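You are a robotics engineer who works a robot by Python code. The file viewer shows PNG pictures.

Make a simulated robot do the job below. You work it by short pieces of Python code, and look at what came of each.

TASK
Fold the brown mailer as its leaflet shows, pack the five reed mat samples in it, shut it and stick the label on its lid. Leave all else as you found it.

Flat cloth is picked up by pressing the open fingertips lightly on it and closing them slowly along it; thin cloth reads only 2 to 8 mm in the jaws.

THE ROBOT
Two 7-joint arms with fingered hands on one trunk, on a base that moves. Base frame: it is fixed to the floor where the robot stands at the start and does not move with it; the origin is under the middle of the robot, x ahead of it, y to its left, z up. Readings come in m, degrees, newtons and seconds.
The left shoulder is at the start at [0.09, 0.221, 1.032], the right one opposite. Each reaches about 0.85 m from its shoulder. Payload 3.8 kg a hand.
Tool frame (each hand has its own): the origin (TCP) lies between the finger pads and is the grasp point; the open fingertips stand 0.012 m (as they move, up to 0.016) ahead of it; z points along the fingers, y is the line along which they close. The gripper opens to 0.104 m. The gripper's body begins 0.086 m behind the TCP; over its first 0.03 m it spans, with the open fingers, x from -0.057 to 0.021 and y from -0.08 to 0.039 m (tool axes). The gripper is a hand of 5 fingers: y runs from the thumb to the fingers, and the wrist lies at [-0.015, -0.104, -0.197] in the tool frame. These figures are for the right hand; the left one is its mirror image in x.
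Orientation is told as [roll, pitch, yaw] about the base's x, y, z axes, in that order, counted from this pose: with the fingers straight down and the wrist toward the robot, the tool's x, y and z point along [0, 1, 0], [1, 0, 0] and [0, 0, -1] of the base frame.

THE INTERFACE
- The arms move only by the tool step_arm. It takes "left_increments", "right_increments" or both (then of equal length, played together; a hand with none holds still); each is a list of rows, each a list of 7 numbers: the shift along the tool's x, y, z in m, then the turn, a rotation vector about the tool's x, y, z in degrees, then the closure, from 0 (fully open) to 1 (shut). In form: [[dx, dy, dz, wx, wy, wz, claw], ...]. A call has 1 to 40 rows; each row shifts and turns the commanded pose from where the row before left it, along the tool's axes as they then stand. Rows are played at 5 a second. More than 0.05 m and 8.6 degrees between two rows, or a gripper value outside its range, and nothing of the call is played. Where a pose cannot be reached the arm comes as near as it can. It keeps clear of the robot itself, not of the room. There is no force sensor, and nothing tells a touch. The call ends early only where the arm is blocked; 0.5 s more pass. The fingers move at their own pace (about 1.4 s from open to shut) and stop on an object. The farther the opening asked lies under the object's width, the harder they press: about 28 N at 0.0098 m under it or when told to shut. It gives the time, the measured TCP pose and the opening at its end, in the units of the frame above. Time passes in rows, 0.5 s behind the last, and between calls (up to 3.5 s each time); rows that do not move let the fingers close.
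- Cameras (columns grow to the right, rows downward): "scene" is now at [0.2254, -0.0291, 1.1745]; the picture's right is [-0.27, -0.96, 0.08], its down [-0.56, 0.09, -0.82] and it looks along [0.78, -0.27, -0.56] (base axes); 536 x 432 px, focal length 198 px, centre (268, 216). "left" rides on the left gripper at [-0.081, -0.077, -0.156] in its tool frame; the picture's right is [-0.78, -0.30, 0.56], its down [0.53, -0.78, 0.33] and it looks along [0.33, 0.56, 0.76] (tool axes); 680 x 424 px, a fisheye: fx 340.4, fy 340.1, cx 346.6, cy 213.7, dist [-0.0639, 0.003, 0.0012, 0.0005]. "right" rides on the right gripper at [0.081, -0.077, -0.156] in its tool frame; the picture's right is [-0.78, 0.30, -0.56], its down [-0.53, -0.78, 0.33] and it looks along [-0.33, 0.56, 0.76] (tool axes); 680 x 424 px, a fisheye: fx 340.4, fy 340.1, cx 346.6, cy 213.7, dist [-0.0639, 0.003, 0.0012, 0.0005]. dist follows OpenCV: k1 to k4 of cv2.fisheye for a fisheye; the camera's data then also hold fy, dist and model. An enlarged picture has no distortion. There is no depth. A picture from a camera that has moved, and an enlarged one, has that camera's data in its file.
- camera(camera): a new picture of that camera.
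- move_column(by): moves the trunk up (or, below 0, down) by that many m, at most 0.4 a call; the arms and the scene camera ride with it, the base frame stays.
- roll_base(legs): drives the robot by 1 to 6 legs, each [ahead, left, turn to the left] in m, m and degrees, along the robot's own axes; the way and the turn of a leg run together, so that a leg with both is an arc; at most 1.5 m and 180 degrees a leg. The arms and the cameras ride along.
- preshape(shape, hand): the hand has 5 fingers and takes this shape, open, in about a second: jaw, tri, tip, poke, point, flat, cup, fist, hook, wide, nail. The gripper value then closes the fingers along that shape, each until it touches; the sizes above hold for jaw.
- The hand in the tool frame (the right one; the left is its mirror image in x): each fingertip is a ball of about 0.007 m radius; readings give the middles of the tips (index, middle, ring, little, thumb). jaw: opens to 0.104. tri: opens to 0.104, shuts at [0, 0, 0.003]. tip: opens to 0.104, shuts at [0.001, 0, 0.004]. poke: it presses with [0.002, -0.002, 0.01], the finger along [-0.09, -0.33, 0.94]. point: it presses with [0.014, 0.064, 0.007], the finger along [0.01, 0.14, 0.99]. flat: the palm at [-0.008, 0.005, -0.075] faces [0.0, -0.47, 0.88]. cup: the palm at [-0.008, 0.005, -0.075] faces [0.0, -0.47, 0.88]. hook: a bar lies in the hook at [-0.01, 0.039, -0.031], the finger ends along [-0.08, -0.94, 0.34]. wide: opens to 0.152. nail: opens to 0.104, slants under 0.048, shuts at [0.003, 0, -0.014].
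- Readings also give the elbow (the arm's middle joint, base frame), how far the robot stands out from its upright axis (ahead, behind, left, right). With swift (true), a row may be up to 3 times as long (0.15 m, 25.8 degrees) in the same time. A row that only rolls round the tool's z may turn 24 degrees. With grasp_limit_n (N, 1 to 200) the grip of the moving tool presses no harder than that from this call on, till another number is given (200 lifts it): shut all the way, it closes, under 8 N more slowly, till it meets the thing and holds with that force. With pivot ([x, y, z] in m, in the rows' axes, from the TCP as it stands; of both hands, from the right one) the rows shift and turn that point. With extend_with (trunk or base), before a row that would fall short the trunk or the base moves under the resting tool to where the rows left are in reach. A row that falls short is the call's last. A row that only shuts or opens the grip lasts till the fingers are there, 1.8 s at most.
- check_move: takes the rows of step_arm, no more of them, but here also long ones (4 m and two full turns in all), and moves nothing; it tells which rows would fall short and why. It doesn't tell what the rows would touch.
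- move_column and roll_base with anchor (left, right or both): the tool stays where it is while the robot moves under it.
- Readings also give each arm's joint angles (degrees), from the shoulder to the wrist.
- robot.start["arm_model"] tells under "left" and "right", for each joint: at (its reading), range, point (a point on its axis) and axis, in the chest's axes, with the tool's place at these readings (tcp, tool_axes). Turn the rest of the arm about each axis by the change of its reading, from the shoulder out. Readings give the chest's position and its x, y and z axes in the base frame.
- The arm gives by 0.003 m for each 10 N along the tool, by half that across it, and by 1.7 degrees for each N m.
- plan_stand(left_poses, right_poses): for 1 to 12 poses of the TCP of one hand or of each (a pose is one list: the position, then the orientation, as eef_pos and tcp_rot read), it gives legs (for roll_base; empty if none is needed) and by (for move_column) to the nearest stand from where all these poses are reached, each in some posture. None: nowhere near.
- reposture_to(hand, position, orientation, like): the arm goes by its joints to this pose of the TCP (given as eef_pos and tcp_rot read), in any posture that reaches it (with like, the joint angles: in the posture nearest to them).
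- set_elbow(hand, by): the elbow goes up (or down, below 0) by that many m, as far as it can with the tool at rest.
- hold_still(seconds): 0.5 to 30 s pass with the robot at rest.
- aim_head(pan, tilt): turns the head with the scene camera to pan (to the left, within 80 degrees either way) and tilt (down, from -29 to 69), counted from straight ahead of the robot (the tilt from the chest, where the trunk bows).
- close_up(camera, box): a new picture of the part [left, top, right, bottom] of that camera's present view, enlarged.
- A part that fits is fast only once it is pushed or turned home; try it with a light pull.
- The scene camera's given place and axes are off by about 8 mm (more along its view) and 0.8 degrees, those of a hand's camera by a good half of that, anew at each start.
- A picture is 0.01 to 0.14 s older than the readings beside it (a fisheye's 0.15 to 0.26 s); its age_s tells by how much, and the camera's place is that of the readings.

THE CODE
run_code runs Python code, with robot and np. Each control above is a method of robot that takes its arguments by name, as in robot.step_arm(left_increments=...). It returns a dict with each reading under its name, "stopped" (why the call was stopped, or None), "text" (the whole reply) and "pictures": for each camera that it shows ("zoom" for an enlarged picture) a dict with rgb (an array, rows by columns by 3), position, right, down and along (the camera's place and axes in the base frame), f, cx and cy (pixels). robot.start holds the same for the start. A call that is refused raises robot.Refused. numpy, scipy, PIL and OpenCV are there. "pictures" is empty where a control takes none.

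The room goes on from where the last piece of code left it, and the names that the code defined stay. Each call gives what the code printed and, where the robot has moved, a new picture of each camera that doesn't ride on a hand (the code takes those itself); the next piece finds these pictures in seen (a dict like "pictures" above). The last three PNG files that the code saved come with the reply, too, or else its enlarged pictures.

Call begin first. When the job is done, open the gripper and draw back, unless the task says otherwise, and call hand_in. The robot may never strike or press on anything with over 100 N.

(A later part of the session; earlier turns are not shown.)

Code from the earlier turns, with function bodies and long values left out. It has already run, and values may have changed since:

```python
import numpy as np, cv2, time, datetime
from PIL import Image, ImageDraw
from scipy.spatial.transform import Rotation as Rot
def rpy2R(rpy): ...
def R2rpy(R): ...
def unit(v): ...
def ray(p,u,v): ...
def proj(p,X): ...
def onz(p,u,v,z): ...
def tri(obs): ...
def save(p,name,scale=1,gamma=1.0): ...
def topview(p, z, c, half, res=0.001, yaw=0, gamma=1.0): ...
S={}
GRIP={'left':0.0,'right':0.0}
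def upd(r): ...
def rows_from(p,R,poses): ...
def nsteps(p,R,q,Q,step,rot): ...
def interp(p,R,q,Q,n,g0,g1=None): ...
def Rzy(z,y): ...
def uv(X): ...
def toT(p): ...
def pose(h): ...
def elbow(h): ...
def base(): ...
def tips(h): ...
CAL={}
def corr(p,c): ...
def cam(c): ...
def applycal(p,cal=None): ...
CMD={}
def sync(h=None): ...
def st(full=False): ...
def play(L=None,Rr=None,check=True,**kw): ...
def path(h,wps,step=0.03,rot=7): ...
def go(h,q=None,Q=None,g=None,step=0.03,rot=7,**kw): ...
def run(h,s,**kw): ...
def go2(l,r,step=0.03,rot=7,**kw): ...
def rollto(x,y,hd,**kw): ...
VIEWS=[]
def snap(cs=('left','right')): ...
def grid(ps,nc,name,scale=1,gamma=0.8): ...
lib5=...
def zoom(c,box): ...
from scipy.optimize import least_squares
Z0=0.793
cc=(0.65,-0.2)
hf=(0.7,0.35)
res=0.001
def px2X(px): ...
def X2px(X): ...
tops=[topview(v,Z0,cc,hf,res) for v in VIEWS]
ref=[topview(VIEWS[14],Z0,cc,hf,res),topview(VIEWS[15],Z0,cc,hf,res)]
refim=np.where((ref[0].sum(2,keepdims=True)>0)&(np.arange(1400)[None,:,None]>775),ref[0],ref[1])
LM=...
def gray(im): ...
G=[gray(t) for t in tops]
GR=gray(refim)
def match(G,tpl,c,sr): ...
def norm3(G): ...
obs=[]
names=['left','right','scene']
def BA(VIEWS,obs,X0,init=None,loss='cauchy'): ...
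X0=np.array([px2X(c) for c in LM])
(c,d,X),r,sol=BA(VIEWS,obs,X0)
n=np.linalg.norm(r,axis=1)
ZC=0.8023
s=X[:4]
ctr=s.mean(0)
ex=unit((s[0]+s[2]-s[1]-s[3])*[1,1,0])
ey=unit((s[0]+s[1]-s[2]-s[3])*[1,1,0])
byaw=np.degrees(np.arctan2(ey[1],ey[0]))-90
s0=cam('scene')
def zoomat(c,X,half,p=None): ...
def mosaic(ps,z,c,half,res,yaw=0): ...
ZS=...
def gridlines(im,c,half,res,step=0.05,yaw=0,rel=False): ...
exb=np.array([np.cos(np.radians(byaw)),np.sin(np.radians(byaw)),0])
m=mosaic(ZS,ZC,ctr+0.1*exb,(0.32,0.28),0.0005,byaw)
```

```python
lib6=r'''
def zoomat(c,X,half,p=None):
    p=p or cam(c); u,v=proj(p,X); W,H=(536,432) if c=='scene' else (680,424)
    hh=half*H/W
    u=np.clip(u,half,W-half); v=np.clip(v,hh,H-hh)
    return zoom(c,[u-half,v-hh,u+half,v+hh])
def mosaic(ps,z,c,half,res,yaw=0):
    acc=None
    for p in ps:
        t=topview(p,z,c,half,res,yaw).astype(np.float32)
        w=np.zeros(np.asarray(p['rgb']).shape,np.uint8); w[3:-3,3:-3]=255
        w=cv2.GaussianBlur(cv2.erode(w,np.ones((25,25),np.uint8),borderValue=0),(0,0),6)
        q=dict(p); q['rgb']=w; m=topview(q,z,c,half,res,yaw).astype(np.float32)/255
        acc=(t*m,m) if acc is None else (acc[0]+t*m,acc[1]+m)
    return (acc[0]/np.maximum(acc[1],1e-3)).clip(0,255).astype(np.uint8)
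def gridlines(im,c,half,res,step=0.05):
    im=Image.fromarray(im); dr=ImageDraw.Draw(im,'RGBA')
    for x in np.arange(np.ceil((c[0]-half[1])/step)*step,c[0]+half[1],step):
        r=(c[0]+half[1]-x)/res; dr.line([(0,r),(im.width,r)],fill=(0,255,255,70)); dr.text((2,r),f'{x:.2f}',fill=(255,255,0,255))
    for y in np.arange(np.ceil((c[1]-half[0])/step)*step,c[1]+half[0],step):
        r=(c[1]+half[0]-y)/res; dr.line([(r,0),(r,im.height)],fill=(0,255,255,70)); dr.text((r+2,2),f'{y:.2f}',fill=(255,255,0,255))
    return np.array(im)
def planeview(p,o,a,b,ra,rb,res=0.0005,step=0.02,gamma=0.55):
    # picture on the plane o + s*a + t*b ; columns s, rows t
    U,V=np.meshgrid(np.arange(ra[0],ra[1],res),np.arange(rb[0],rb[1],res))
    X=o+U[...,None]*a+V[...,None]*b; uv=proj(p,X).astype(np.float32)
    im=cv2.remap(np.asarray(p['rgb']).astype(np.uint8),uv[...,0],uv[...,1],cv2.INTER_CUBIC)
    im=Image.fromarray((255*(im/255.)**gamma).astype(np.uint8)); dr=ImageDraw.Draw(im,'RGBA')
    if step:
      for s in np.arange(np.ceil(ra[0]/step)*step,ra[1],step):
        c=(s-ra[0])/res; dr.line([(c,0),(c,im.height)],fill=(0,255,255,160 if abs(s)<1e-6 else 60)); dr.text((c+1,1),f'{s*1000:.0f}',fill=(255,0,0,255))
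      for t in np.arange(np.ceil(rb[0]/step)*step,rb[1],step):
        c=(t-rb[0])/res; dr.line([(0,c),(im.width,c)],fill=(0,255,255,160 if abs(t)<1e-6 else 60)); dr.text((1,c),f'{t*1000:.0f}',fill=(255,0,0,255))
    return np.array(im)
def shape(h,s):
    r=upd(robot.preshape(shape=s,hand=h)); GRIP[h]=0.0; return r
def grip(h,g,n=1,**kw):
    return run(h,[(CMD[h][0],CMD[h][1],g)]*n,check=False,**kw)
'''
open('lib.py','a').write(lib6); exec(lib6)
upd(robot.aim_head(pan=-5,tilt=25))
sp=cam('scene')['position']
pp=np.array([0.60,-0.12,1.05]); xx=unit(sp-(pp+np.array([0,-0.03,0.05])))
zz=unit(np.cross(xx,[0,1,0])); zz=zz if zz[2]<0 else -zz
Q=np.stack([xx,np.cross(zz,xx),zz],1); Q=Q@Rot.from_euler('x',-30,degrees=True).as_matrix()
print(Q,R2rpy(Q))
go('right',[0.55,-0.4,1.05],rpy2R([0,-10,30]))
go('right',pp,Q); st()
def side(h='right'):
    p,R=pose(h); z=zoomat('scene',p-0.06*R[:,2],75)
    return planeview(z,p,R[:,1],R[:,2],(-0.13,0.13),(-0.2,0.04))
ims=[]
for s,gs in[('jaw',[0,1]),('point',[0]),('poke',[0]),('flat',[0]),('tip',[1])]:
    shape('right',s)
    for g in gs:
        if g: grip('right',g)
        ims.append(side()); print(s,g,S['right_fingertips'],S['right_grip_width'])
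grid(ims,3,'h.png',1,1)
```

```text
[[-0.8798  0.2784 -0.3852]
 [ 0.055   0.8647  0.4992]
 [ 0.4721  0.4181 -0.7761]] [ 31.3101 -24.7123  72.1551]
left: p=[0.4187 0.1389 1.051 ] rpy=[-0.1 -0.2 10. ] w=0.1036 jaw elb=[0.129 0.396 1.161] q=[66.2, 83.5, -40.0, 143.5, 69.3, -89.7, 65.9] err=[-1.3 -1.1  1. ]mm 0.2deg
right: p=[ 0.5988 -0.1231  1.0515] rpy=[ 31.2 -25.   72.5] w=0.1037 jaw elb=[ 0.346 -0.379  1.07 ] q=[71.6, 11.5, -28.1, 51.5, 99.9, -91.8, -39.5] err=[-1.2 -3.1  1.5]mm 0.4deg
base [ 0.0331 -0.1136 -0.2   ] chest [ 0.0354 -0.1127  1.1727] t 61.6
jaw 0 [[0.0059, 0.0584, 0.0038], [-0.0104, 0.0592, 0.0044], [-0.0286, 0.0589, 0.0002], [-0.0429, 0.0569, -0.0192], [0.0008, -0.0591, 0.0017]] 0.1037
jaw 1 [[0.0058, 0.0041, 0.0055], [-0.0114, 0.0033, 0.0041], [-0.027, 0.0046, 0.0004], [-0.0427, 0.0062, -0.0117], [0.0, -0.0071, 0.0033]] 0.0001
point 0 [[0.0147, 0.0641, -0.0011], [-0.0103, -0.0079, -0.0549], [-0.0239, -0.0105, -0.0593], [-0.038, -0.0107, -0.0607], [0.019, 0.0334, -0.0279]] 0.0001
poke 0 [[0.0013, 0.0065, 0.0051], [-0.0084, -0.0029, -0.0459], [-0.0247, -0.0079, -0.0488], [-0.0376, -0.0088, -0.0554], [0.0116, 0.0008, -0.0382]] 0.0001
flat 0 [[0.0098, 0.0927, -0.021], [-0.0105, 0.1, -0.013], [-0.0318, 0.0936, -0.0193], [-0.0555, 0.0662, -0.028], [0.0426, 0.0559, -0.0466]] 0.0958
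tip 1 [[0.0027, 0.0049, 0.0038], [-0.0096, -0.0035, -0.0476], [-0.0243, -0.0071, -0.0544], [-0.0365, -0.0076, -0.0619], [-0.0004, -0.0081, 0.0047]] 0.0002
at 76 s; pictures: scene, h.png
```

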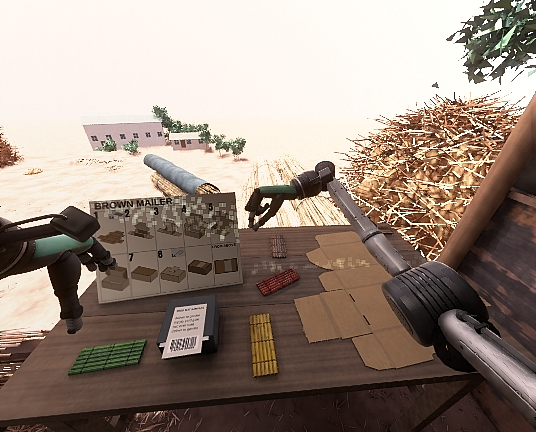

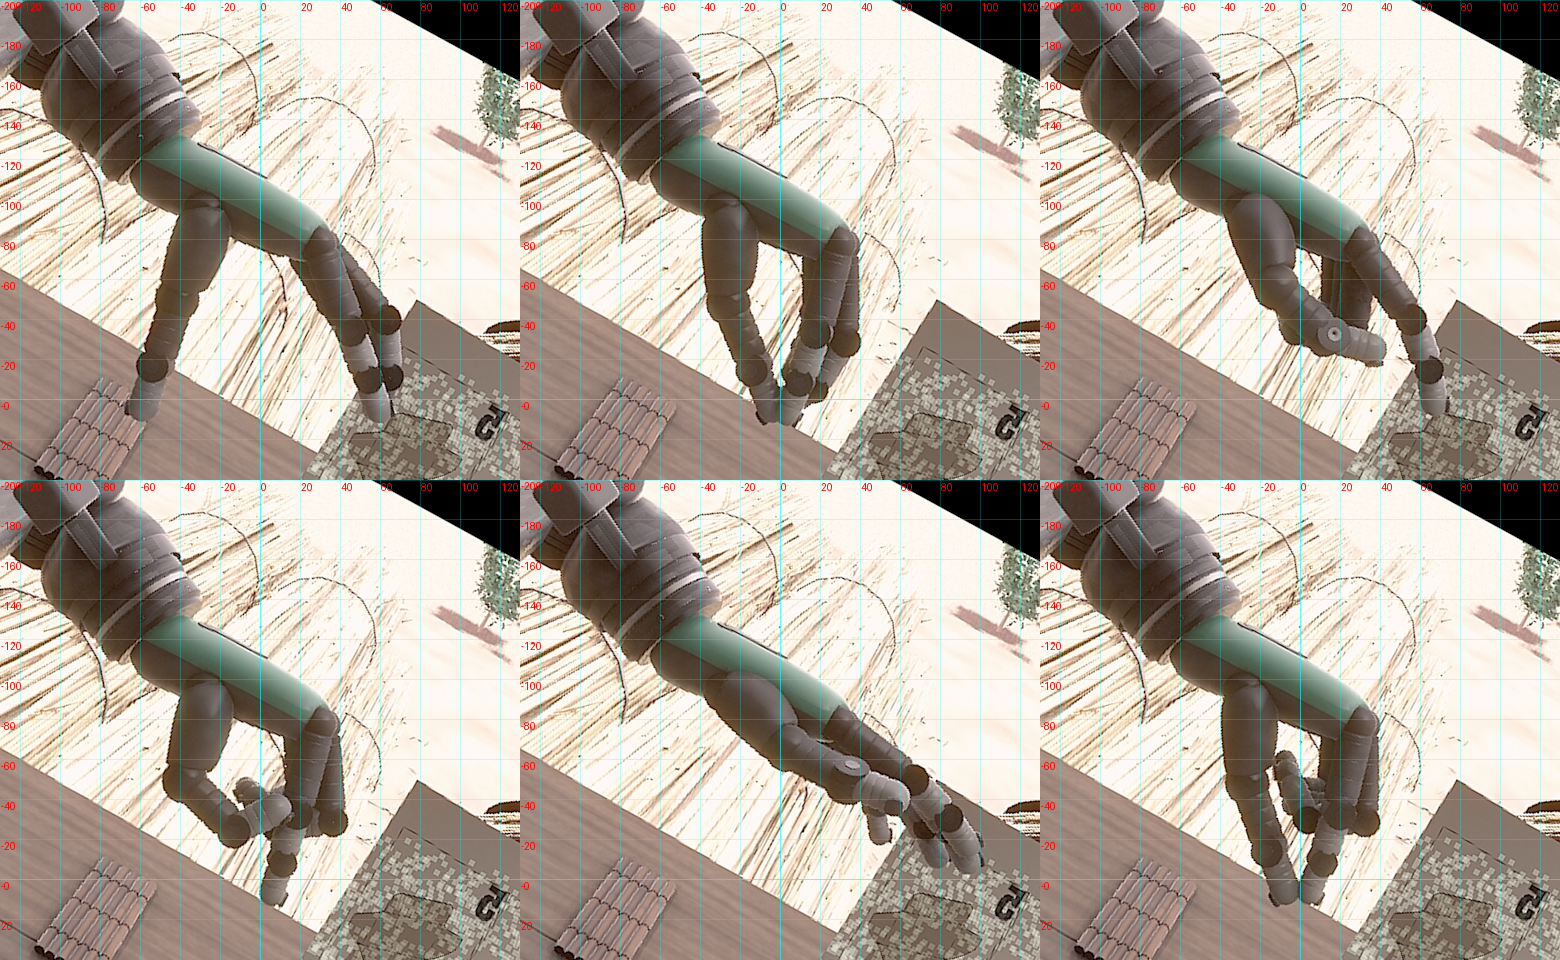

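```python
shape('right','jaw')
go('right',[0.55,-0.4,1.08],rpy2R([0,-10,30]))
go('right',[0.45,-0.66,1.08],rpy2R([0,-10,0]))
go('left',[0.42,0.32,1.10],rpy2R([0,-10,10]))
upd(robot.aim_head(pan=0,tilt=40)); upd(robot.hold_still(seconds=0.5))
s0=cam('scene')
ZS2=[zoomat('scene',[x,y,0.805],60,s0) for x,y in[(0.45,0.32),(0.48,0.08),(0.47,-0.17),(0.75,-0.2),(0.5,-0.45),(0.8,-0.6),(0.5,-0.7),(0.7,0.2)]]
m=mosaic(ZS2,0.805,(0.65,-0.15),(0.7,0.35),0.001)
save(gridlines(m,(0.65,-0.15),(0.7,0.35),0.001),'t.png',1,0.8)
```

```text
at 87 s; pictures: scene, t.png
```

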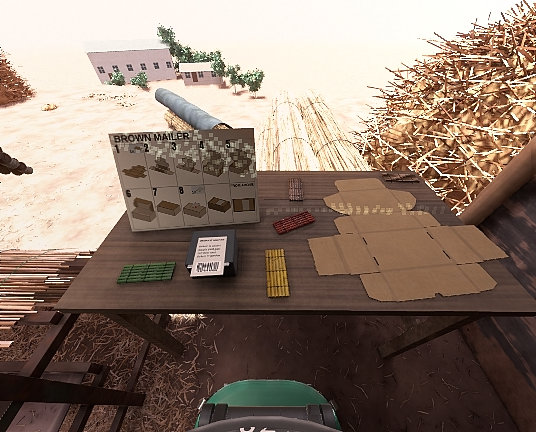

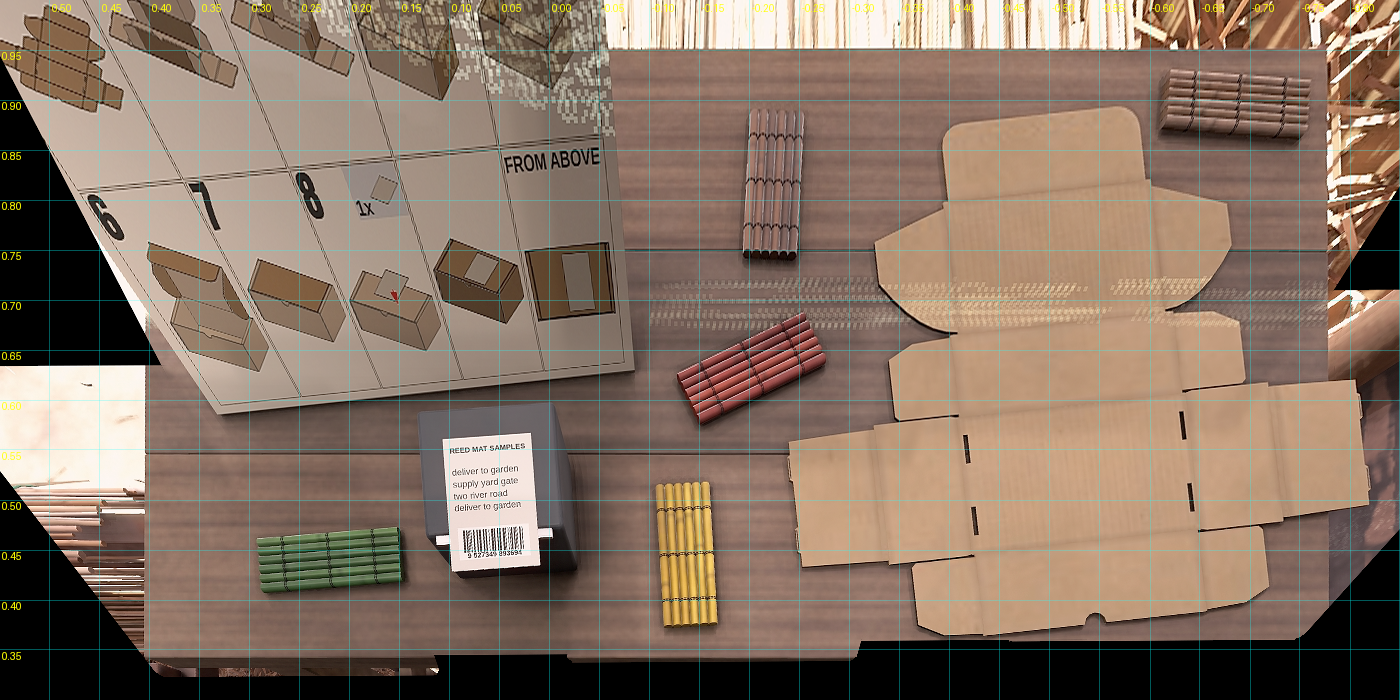

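```python
go('left',[0.447,-0.05,1.0],rpy2R([0,0,-60]))
FT={}
for s in['jaw','tri','nail']:
    shape('left',s)
    for g in[0,0.2,0.35,0.5,0.65,0.8,0.9,1.0]:
        grip('left',g); FT[s,g]=np.array(S['left_fingertips'])
        print(s,g,S['left_grip_width'],(np.array(S['left_fingertips'])*1000).round(0).astype(int).tolist())
shape('left','jaw'); st()
```

```text
jaw 0 0.1036 [[-6, 58, 3], [11, 58, 3], [28, 60, 0], [44, 57, -19], [0, -59, 3]]
jaw 0.2 0.0853 [[-5, 49, 4], [12, 50, 4], [27, 49, 0], [43, 48, -15], [0, -48, 3]]
jaw 0.35 0.066 [[-6, 40, 5], [12, 41, 4], [27, 42, 0], [43, 43, -13], [0, -41, 4]]
jaw 0.5 0.0521 [[-7, 33, 4], [11, 33, 4], [26, 33, 0], [43, 36, -12], [0, -34, 3]]
jaw 0.65 0.0371 [[-6, 25, 4], [10, 25, 4], [26, 26, 0], [43, 28, -11], [1, -26, 3]]
jaw 0.8 0.0192 [[-6, 16, 4], [11, 17, 4], [27, 18, 0], [43, 20, -12], [-1, -17, 2]]
jaw 0.9 0.0097 [[-6, 12, 4], [12, 12, 4], [27, 13, -1], [43, 15, -12], [0, -13, 3]]
jaw 1.0 0.0001 [[-7, 3, 4], [11, 4, 3], [27, 4, 1], [42, 6, -12], [0, -5, 3]]
tri 0 0.0977 [[-9, 56, 4], [8, 59, 4], [25, -7, -55], [36, -9, -61], [0, -60, 2]]
tri 0.2 0.0874 [[-8, 48, 6], [9, 49, 4], [25, -7, -56], [35, -9, -62], [0, -49, 3]]
tri 0.35 0.068 [[-9, 42, 4], [9, 41, 4], [24, -6, -54], [35, -9, -62], [1, -42, 3]]
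tri 0.5 0.0508 [[-9, 32, 4], [9, 33, 4], [24, -6, -54], [37, -8, -62], [0, -34, 3]]
tri 0.65 0.0364 [[-9, 25, 4], [9, 24, 3], [24, -6, -54], [35, -8, -62], [0, -26, 3]]
tri 0.8 0.0222 [[-8, 18, 4], [9, 18, 4], [24, -6, -54], [36, -9, -61], [0, -18, 4]]
tri 0.9 0.0103 [[-8, 11, 3], [10, 11, 3], [25, -6, -56], [37, -8, -62], [-1, -11, 2]]
tri 1.0 0.0 [[-10, 2, 4], [9, 3, 3], [25, -6, -58], [36, -8, -64], [0, 0, 1]]
nail 0 0.0895 [[0, 58, 2], [9, -4, -47], [25, -7, -55], [36, -8, -62], [0, -59, 1]]
nail 0.2 0.0813 [[0, 48, 4], [10, -4, -48], [25, -7, -57], [36, -9, -62], [0, -48, 3]]
nail 0.35 0.0688 [[0, 41, 2], [8, -4, -47], [24, -7, -55], [36, -9, -62], [1, -42, 0]]
nail 0.5 0.0536 [[-2, 29, -10], [9, -4, -49], [25, -8, -57], [36, -9, -63], [0, -30, -9]]
nail 0.65 0.0359 [[-2, 24, -14], [10, -4, -48], [26, -8, -56], [36, -9, -62], [-1, -27, -15]]
nail 0.8 0.0206 [[-3, 16, -15], [10, -4, -47], [24, -8, -55], [36, -9, -62], [-2, -18, -15]]
nail 0.9 0.0104 [[-4, 12, -14], [10, -4, -47], [26, -7, -56], [36, -7, -62], [-2, -11, -16]]
nail 1.0 0.0 [[-4, 5, -15], [9, -4, -49], [26, -7, -56], [36, -7, -62], [-3, -7, -15]]
left: p=[ 0.4453 -0.0512  1.001 ] rpy=[  0.1   0.  -60. ] w=0.0963 jaw elb=[0.26  0.325 1.099] q=[72.1, 52.6, -58.2, 125.6, 79.5, -71.3, 7.8] err=[-1.7 -1.2  1. ]mm 0.1deg
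right: p=[ 0.452  -0.6616  1.0822] rpy=[  0.1 -10.1   0.2] w=0.0964 jaw elb=[ 0.086 -0.592  1.035] q=[3.8, 58.2, 49.0, 104.6, 69.6, -89.8, -9.8] err=[ 2.  -1.6  2.2]mm 0.3deg
base [ 0.0331 -0.1136 -0.2   ] chest [ 0.0354 -0.1124  1.1738] t 127.0
at 127 s; pictures: scene
```

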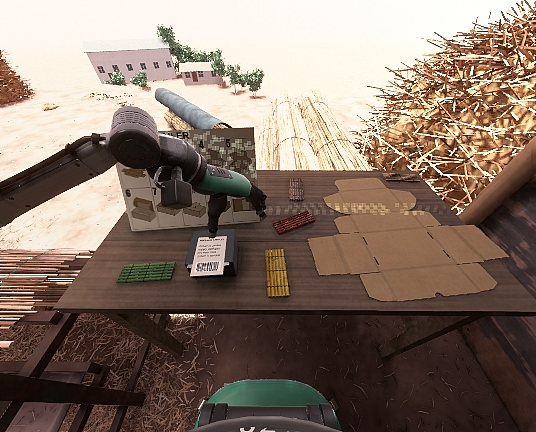

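```python
upd(robot.aim_head(pan=-5,tilt=45))
go('left',[0.447,-0.136,0.92],rpy2R([0,0,-87.5]),0.28)
go('left',[0.447,-0.136,0.83],step=0.02); st()
for z in[0.818,0.815,0.812]:
    go('left',[0.447,-0.136,z]); p,R=pose('left'); print(z,p,np.round(R2rpy(R),1),tips('left')[[0,1,4],2])
a=zoomat('scene',[0.447,-0.136,0.82],45); b=zoomat('left',[0.447,-0.136,0.81],120)
grid([a,b],2,'z.png',1.3)
```

```text
left: p=[ 0.4463 -0.1366  0.8303] rpy=[  0.1  -0.  -87.6] w=0.0725 jaw elb=[0.287 0.253 1.024] q=[60.8, 34.7, -71.8, 104.0, 77.2, -59.6, -28.0] err=[-0.7 -0.6  0.3]mm 0.1deg
right: p=[ 0.452  -0.6617  1.0822] rpy=[  0.1 -10.1   0.2] w=0.0964 jaw elb=[ 0.086 -0.592  1.035] q=[3.8, 58.3, 49.1, 104.6, 69.7, -89.8, -9.8] err=[ 2.  -1.7  2.2]mm 0.3deg
base [ 0.0331 -0.1136 -0.2   ] chest [ 0.0358 -0.1138  1.1727] t 134.0
0.818 [ 0.4473 -0.1354  0.82  ] [  0.1  -0.  -87.6] [0.8163 0.8154 0.8166]
0.815 [ 0.4459 -0.1349  0.8157] [  0.1  -0.  -87.6] [0.812  0.8111 0.8123]
0.812 [ 0.4467 -0.135   0.8128] [  0.1  -0.  -87.6] [0.8091 0.8082 0.8094]
at 137 s; pictures: scene, z.png
```

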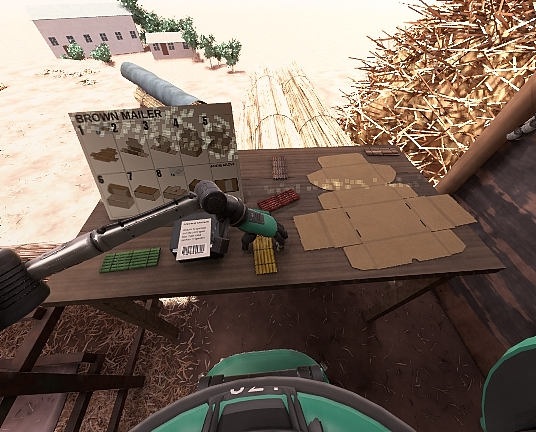

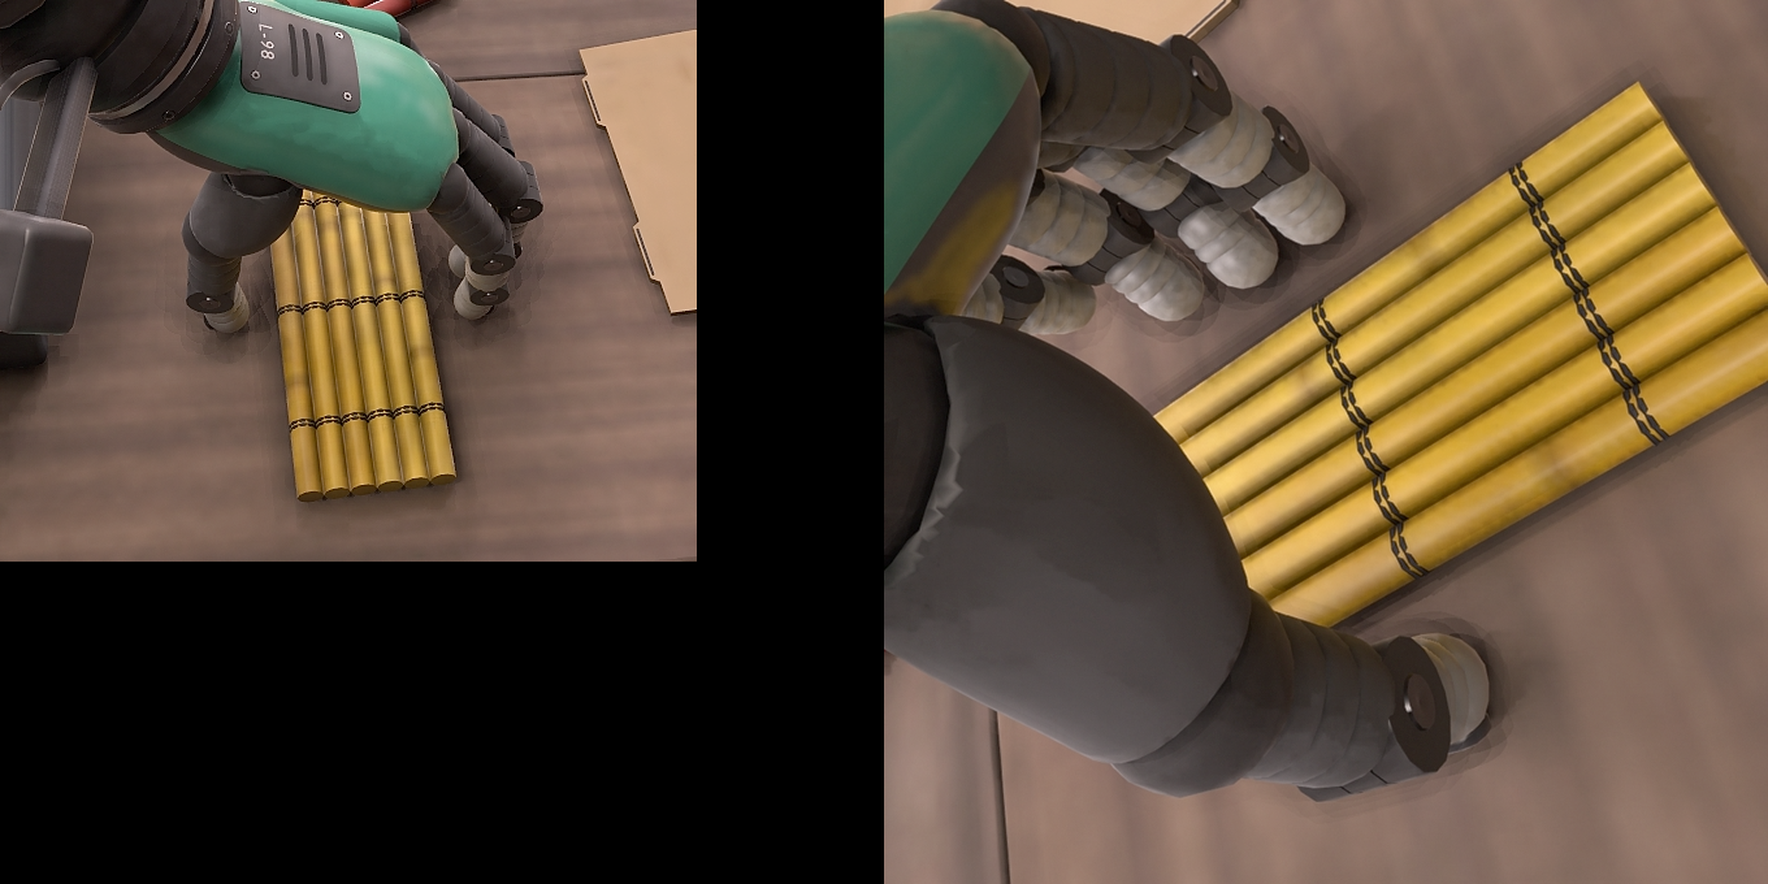

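```python
for z in[0.810,0.808,0.806,0.804]:
    go('left',[0.447,-0.136,z]); p,R=pose('left'); print(z,p,np.round(R2rpy(R),1),tips('left')[[0,1,4],2],S['left_joint angles'])
    if p[2]-z>0.0035: break
```

```text
0.81 [ 0.446  -0.1347  0.8124] [  0.1  -0.1 -87.6] [0.8088 0.8079 0.8089] [59.3, 34.3, -72.5, 102.2, 76.5, -58.0, -29.7]
0.808 [ 0.4461 -0.135   0.8119] [  0.2  -0.3 -87.6] [0.8084 0.809  0.8083] [59.1, 34.3, -72.4, 102.2, 76.5, -57.7, -30.0]
at 141 s; pictures: scene
```

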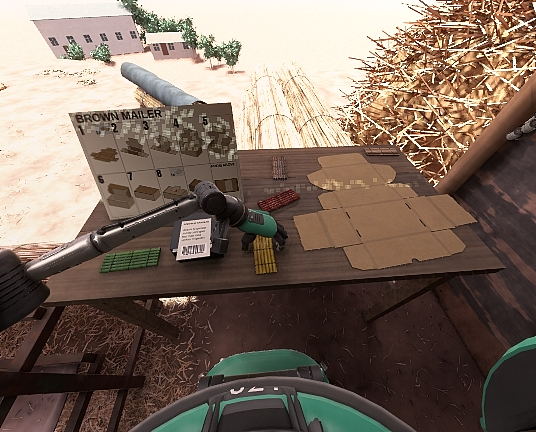

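```python
go('left',[0.447,-0.136,0.812])
grip('left',1.0,grasp_limit_n=10); print(S['left_grip_width'],S['left_fingertips'])
go('left',[0.447,-0.136,0.84],step=0.008); go('left',[0.447,-0.136,0.93]); print(S['left_grip_width'])
a=zoomat('scene',[0.447,-0.136,0.93],55); b=zoomat('left',pose('left')[0],160)
grid([a,b],2,'z.png',1.0)
```

```text
0.0513 [[-0.0068, 0.0321, 0.0041], [0.0106, 0.0295, 0.0042], [0.0268, 0.0274, 0.0002], [0.0433, 0.024, -0.0115], [0.0002, -0.0371, 0.0036]]
0.0
at 148 s; pictures: scene, z.png
```

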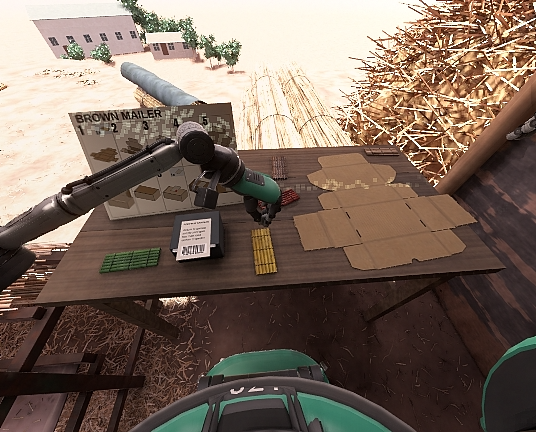

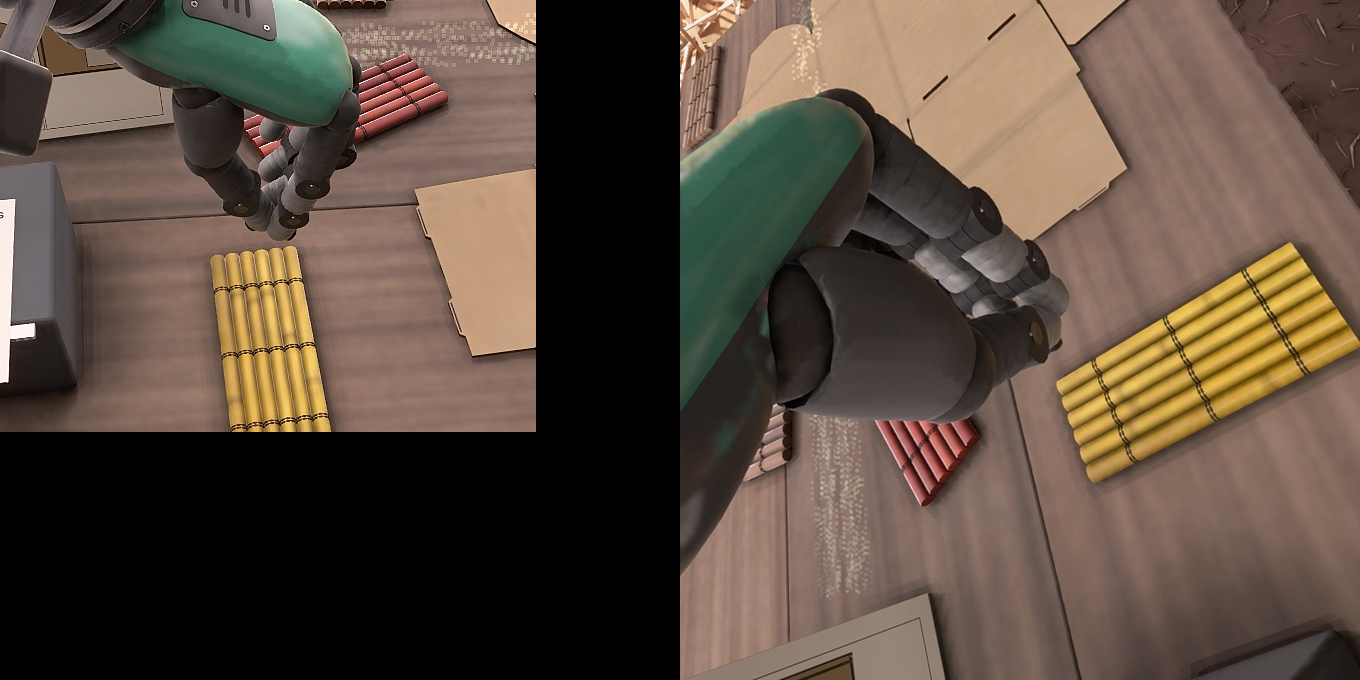

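```python
a=zoomat('scene',[0.378,-0.139,0.803],45); save(a,'z1.png',2)
grip('left',0.3)
go('left',[0.445,-0.136,0.83],step=0.03); go('left',[0.445,-0.136,0.8095],step=0.008)
grip('left',1.0,grasp_limit_n=4); print(S['left_grip_width'],S['left_fingertips'],pose('left')[0])
b=zoomat('left',pose('left')[0],90)
go('left',[0.445,-0.136,0.818],step=0.003); print(S['left_grip_width'],S['left_fingertips'],pose('left')[0])
c=zoomat('left',pose('left')[0],90)
grid([b,c],2,'z.png',1.0)
```

```text
0.0535 [[-0.0057, 0.0356, 0.0047], [0.0106, 0.0315, 0.0037], [0.0281, 0.0313, -0.0001], [0.043, 0.0369, -0.0118], [0.0, -0.0327, 0.0031]] [ 0.4451 -0.1381  0.8122]
0.051 [[-0.0058, 0.0326, 0.0043], [0.0113, 0.0331, 0.004], [0.0281, 0.0313, -0.0001], [0.043, 0.0431, -0.012], [0.0, -0.0327, 0.0031]] [ 0.4452 -0.1364  0.82  ]
at 158 s; pictures: scene, z1.png, z.png
```

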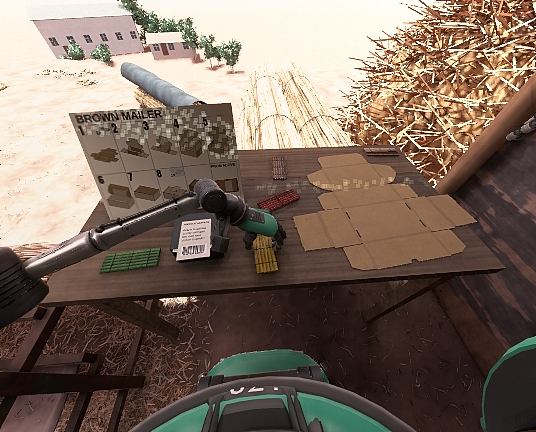

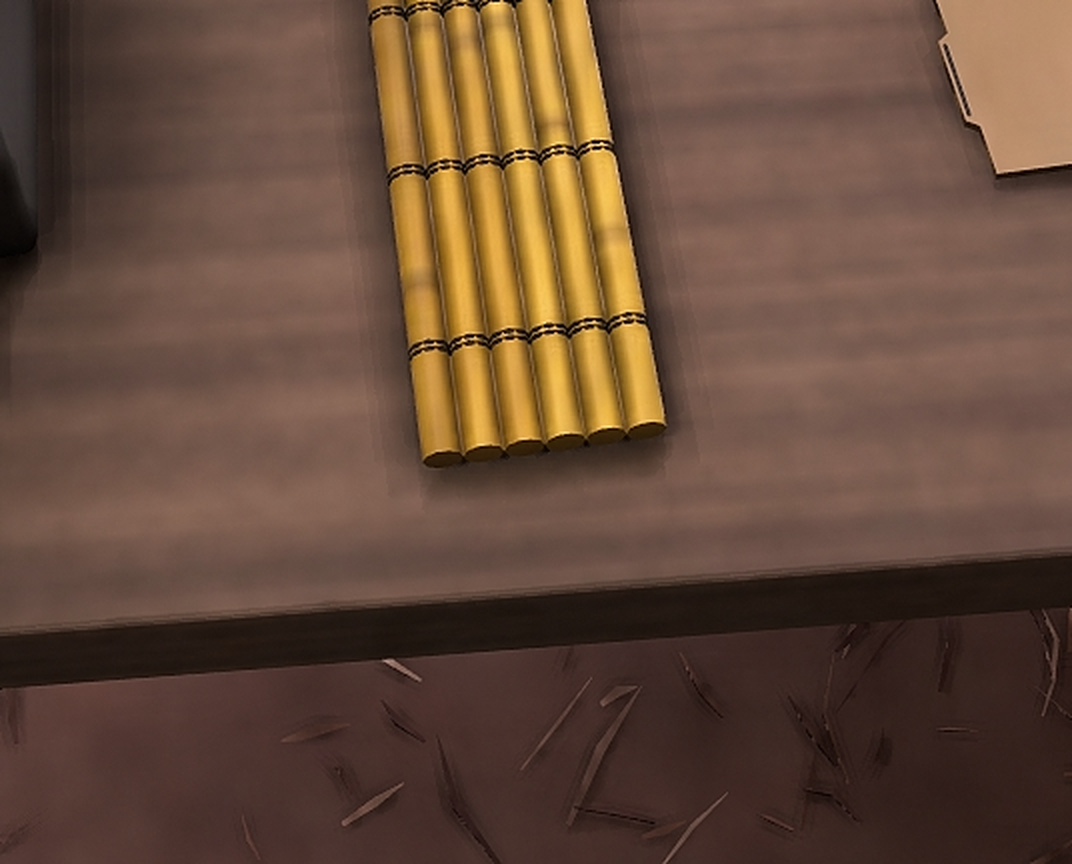

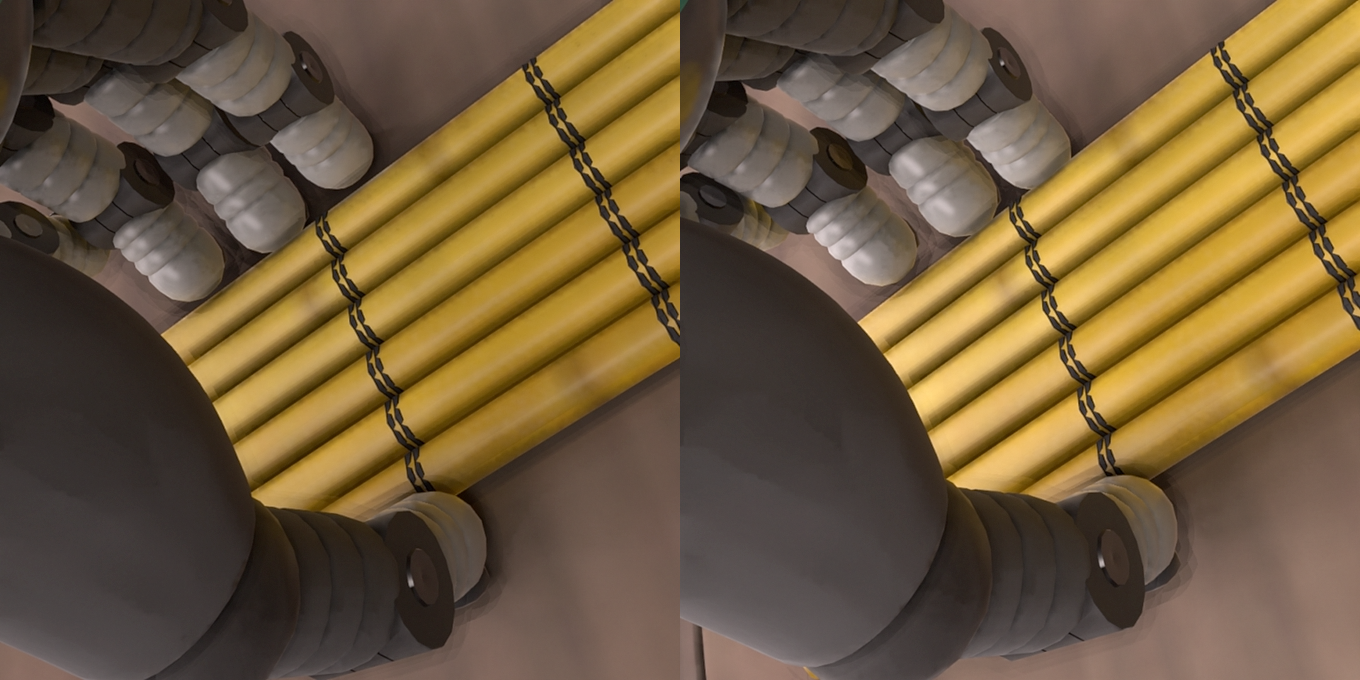

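```python
go('left',[0.445,-0.136,0.83],step=0.004); print(S['left_grip_width'],S['left_fingertips'],pose('left')[0])
b=zoomat('left',pose('left')[0],90)
upd(robot.hold_still(seconds=5)); print(S['left_grip_width'],S['left_fingertips'],pose('left')[0])
c=zoomat('left',pose('left')[0],90)
grid([b,c],2,'z.png',1.0)
```

```text
0.051 [[-0.0058, 0.0326, 0.0043], [0.0113, 0.0331, 0.004], [0.0281, 0.0313, -0.0001], [0.043, 0.0431, -0.012], [-0.0013, -0.0328, 0.002]] [ 0.4447 -0.1352  0.8317]
0.0512 [[-0.0058, 0.0326, 0.0043], [0.0113, 0.0331, 0.004], [0.0281, 0.0313, -0.0001], [0.043, 0.0431, -0.012], [0.0007, -0.0332, 0.0041]] [ 0.4448 -0.1351  0.8316]
at 167 s; pictures: scene, z.png
```

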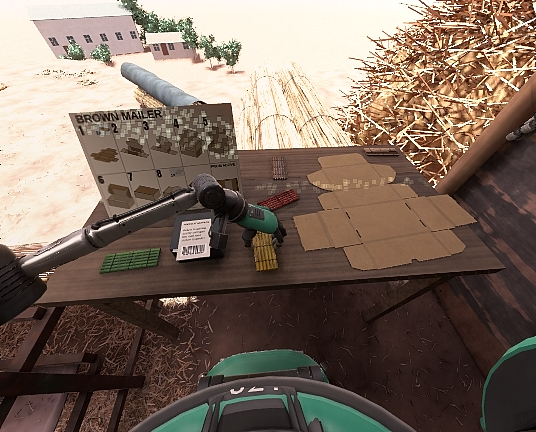

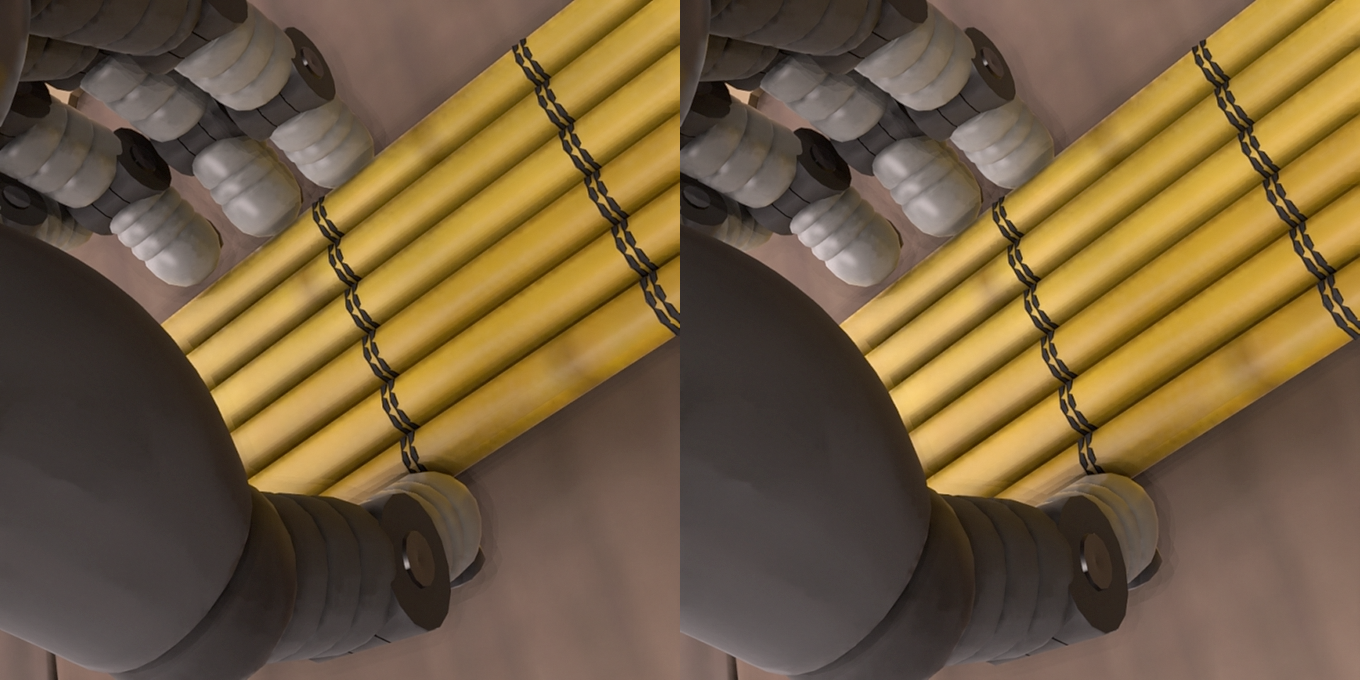

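```python
go('left',[0.445,-0.136,0.92],step=0.015)
go('left',[0.44,0.219,0.92],rpy2R([0,0,3.5]),step=0.02,rot=5); print(S['left_grip_width'])
go('left',[0.44,0.219,0.84],step=0.015); st()
upd(robot.aim_head(pan=15,tilt=45))
a=zoomat('scene',[0.44,0.219,0.82],55); b=zoomat('left',pose('left')[0],160)
grid([a,b],2,'z.png',1.2)
```

```text
0.0509
left: p=[0.4422 0.22   0.843 ] rpy=[ 0.  -0.3  3.5] w=0.0511 jaw elb=[0.089 0.401 1.171] q=[46.3, 94.0, -66.4, 131.0, 37.6, -45.4, 65.1] err=[2.2 1.  3. ]mm 0.3deg
right: p=[ 0.4525 -0.6606  1.0818] rpy=[  0.1 -10.1   0.2] w=0.0964 jaw elb=[ 0.086 -0.592  1.035] q=[3.8, 58.3, 49.1, 104.6, 69.7, -89.8, -9.8] err=[ 2.5 -0.6  1.8]mm 0.3deg
base [ 0.0331 -0.1136 -0.2   ] chest [ 0.0367 -0.1124  1.1707] t 177.0
at 179 s; pictures: scene, z.png
```

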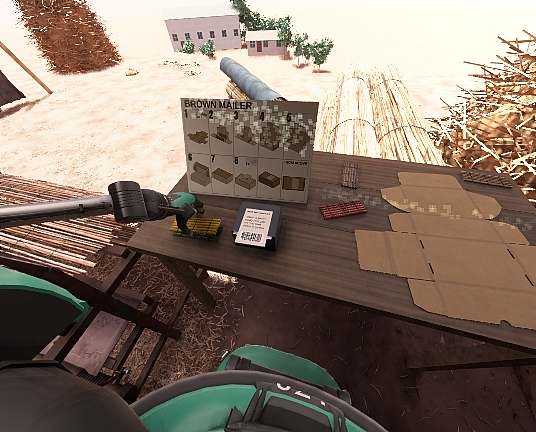

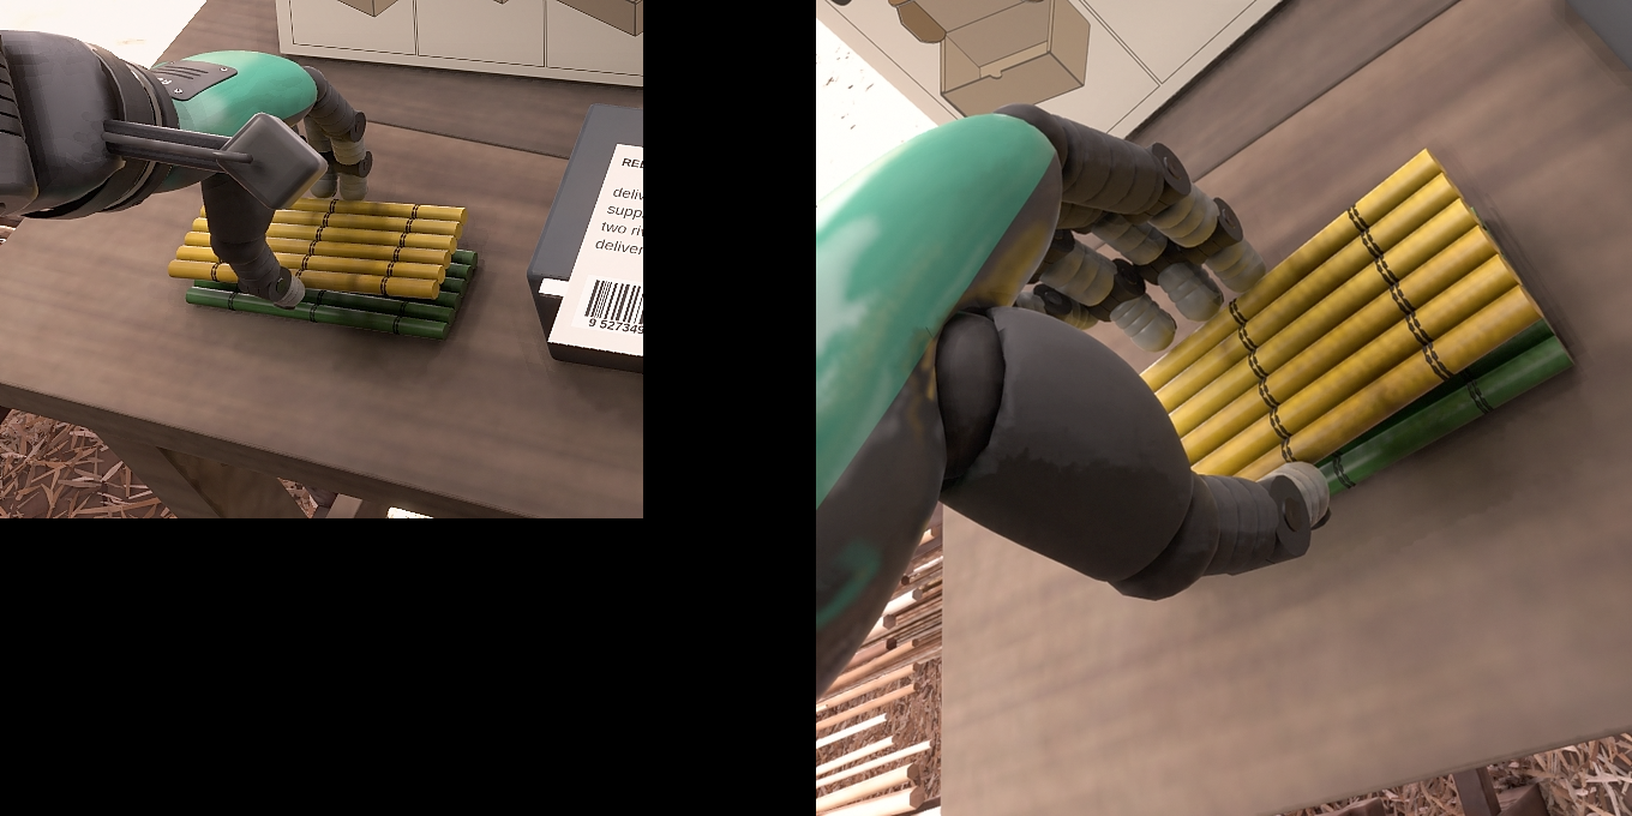

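```python
go('left',[0.439,0.219,0.819],step=0.005); print(pose('left')[0])
grip('left',0.3); go('left',[0.44,0.219,0.93],step=0.02)
def chk(h,wps):
    s=path(h,wps,0.3,60); t=robot.check_move(**{h+'_increments':rows_from(*CMD[h],s)})['text']; print(t.split('\n')[0])
chk('left',[([0.5,-0.1,0.95],rpy2R([0,0,15])),([0.632,-0.202,0.92],rpy2R([0,0,25.3])),([0.632,-0.202,0.81],)])
chk('left',[([0.5,-0.1,0.95],rpy2R([0,0,-45])),([0.815,-0.223,0.92],rpy2R([0,0,-93])),([0.815,-0.223,0.81],)])
chk('right',[([0.5,-0.4,0.95],rpy2R([0,0,15])),([0.632,-0.202,0.92],rpy2R([0,0,25.3])),([0.632,-0.202,0.81],)])
st()
```

```text
[0.4398 0.2189 0.821 ]
every row is in reach
left hand would fall short: row 4, 5 (row 4: the arm is stretched; short by 0.138 m and 19.0 degrees; no clear posture reaches the last pose from here; it does with the base 0.2 m ahead and 0.0 to the left and the trunk moved by -0.15; with extend_with the robot looks for a place from which the rows are in reach)
every row is in reach
left: p=[0.439  0.2187 0.9344] rpy=[ 0.  -0.4  3.5] w=0.0712 jaw elb=[0.061 0.4   1.198] q=[56.7, 100.9, -60.0, 136.6, 57.6, -52.6, 54.4] err=[-1.  -0.3  4.4]mm 0.4deg
right: p=[ 0.4523 -0.6608  1.0817] rpy=[  0.1 -10.1   0.2] w=0.0964 jaw elb=[ 0.086 -0.592  1.035] q=[3.8, 58.3, 49.1, 104.6, 69.7, -89.9, -9.8] err=[ 2.3 -0.8  1.7]mm 0.3deg
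base [ 0.0331 -0.1136 -0.2   ] chest [ 0.0367 -0.1125  1.1705] t 186.2
at 187 s; pictures: scene
```

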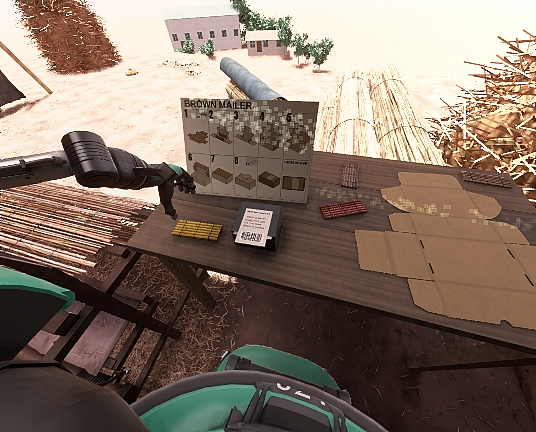

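```python
def pick(h,c,yaw,z=0.8095,hover=0.85,lift=0.92,g0=0.3,N=4):
    go(h,[c[0],c[1],hover],rpy2R([0,0,yaw]),g0,step=0.025); sync(h)
    go(h,[c[0],c[1],0.005+z+0.01],rpy2R([0,0,yaw]),step=0.015); sync(h)
    go(h,[c[0],c[1],z],rpy2R([0,0,yaw]),step=0.008); print('down',pose(h)[0])
    grip(h,1.0,grasp_limit_n=N); print('w',S[h+'_grip_width'])
    go(h,[c[0],c[1],z+0.02],step=0.004); print('w',S[h+'_grip_width'])
    if S[h+'_grip_width']<0.04: raise RuntimeError('lost')
    go(h,[c[0],c[1],lift],step=0.015); print('w',S[h+'_grip_width'])
sync('left')
go('left',[0.47,-0.08,0.95],rpy2R([0,0,15]))
go('left',[0.632,-0.202,0.90],rpy2R([0,0,25.3])); st()
pick('left',[0.632,-0.202],25.3)
b=zoomat('left',pose('left')[0],160); save(b,'z.png')
```

```text
left: p=[ 0.6325 -0.2017  0.8963] rpy=[ 0.3  0.3 25.2] w=0.0712 jaw elb=[0.352 0.041 1.094] q=[80.5, -7.8, -78.0, 55.6, 32.0, -89.8, 85.6] err=[ 0.5  0.3 -3.7]mm 0.4deg
right: p=[ 0.4524 -0.6603  1.0821] rpy=[  0.1 -10.1   0.2] w=0.0964 jaw elb=[ 0.087 -0.594  1.031] q=[3.8, 58.2, 49.1, 104.6, 69.7, -89.8, -9.8] err=[ 2.4 -0.3  2.1]mm 0.3deg
base [ 0.0331 -0.1136 -0.2   ] chest [ 0.0361 -0.1132  1.1738] t 193.5
down [ 0.6349 -0.2013  0.8104]
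w 0.0585
w 0.0494
w 0.0494
at 201 s; pictures: scene, z.png
```

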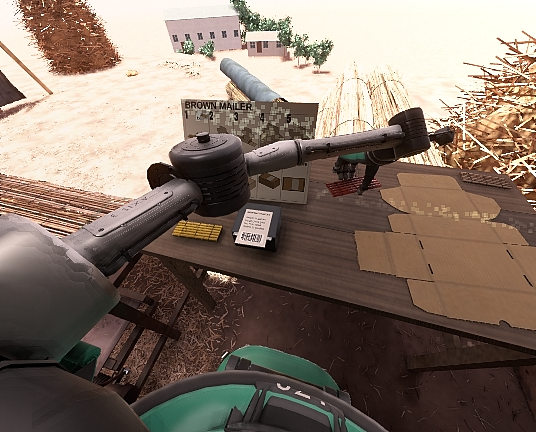

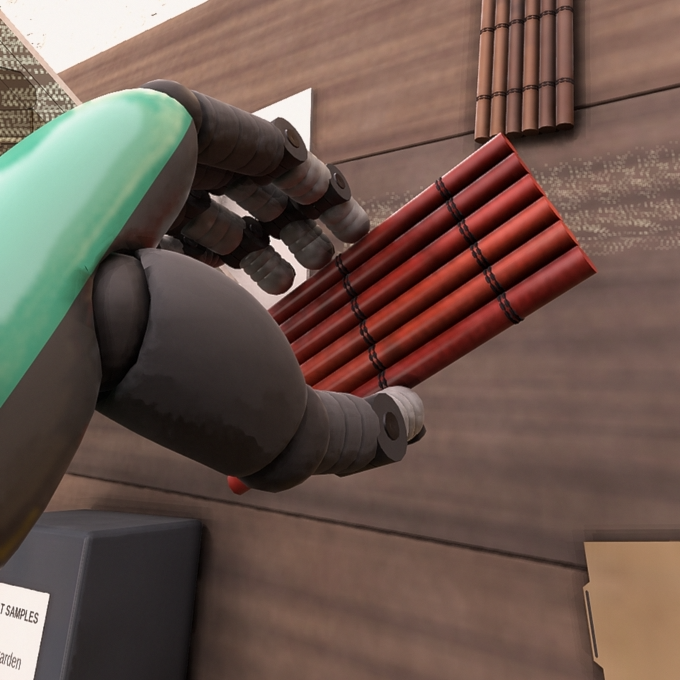

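```python
lib7=r'''
def chk(h,wps):
    s=path(h,wps,0.3,60); t=robot.check_move(**{h+'_increments':rows_from(*CMD[h],s)})['text']; print(t.split('\n')[0])
def pick(h,c,yaw,z=0.8095,hover=0.85,lift=0.92,g0=0.3,N=4):
    go(h,[c[0],c[1],hover],rpy2R([0,0,yaw]),g0,step=0.025); sync(h)
    go(h,[c[0],c[1],0.005+z+0.01],rpy2R([0,0,yaw]),step=0.015); sync(h)
    go(h,[c[0],c[1],z],rpy2R([0,0,yaw]),step=0.008); print('down',pose(h)[0])
    grip(h,1.0,grasp_limit_n=N); upd(robot.hold_still(seconds=1.0)); print('w',S[h+'_grip_width'])
    go(h,[c[0],c[1],z+0.02],step=0.004); print('w',S[h+'_grip_width'])
    if S[h+'_grip_width']<0.04: raise RuntimeError('lost')
    go(h,[c[0],c[1],lift],step=0.015); print('w',S[h+'_grip_width'])
'''
open('lib.py','a').write(lib7); exec(lib7)
go('left',[0.47,-0.1,0.925],rpy2R([0,0,10]),step=0.02,rot=5)
go('left',[0.44,0.219,0.92],rpy2R([0,0,3.5]),step=0.02,rot=5); print(S['left_grip_width'])
go('left',[0.44,0.219,0.85],step=0.015); sync('left')
go('left',[0.44,0.219,0.829],rpy2R([0,0,3.5]),step=0.005); print(pose('left')[0])
grip('left',0.3); go('left',[0.44,0.219,0.93],step=0.02)
a=zoomat('scene',[0.44,0.219,0.82],55); save(a,'z.png',1.5)
```

```text
0.0487
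[0.4418 0.2201 0.8328]
at 217 s; pictures: scene, z.png
```

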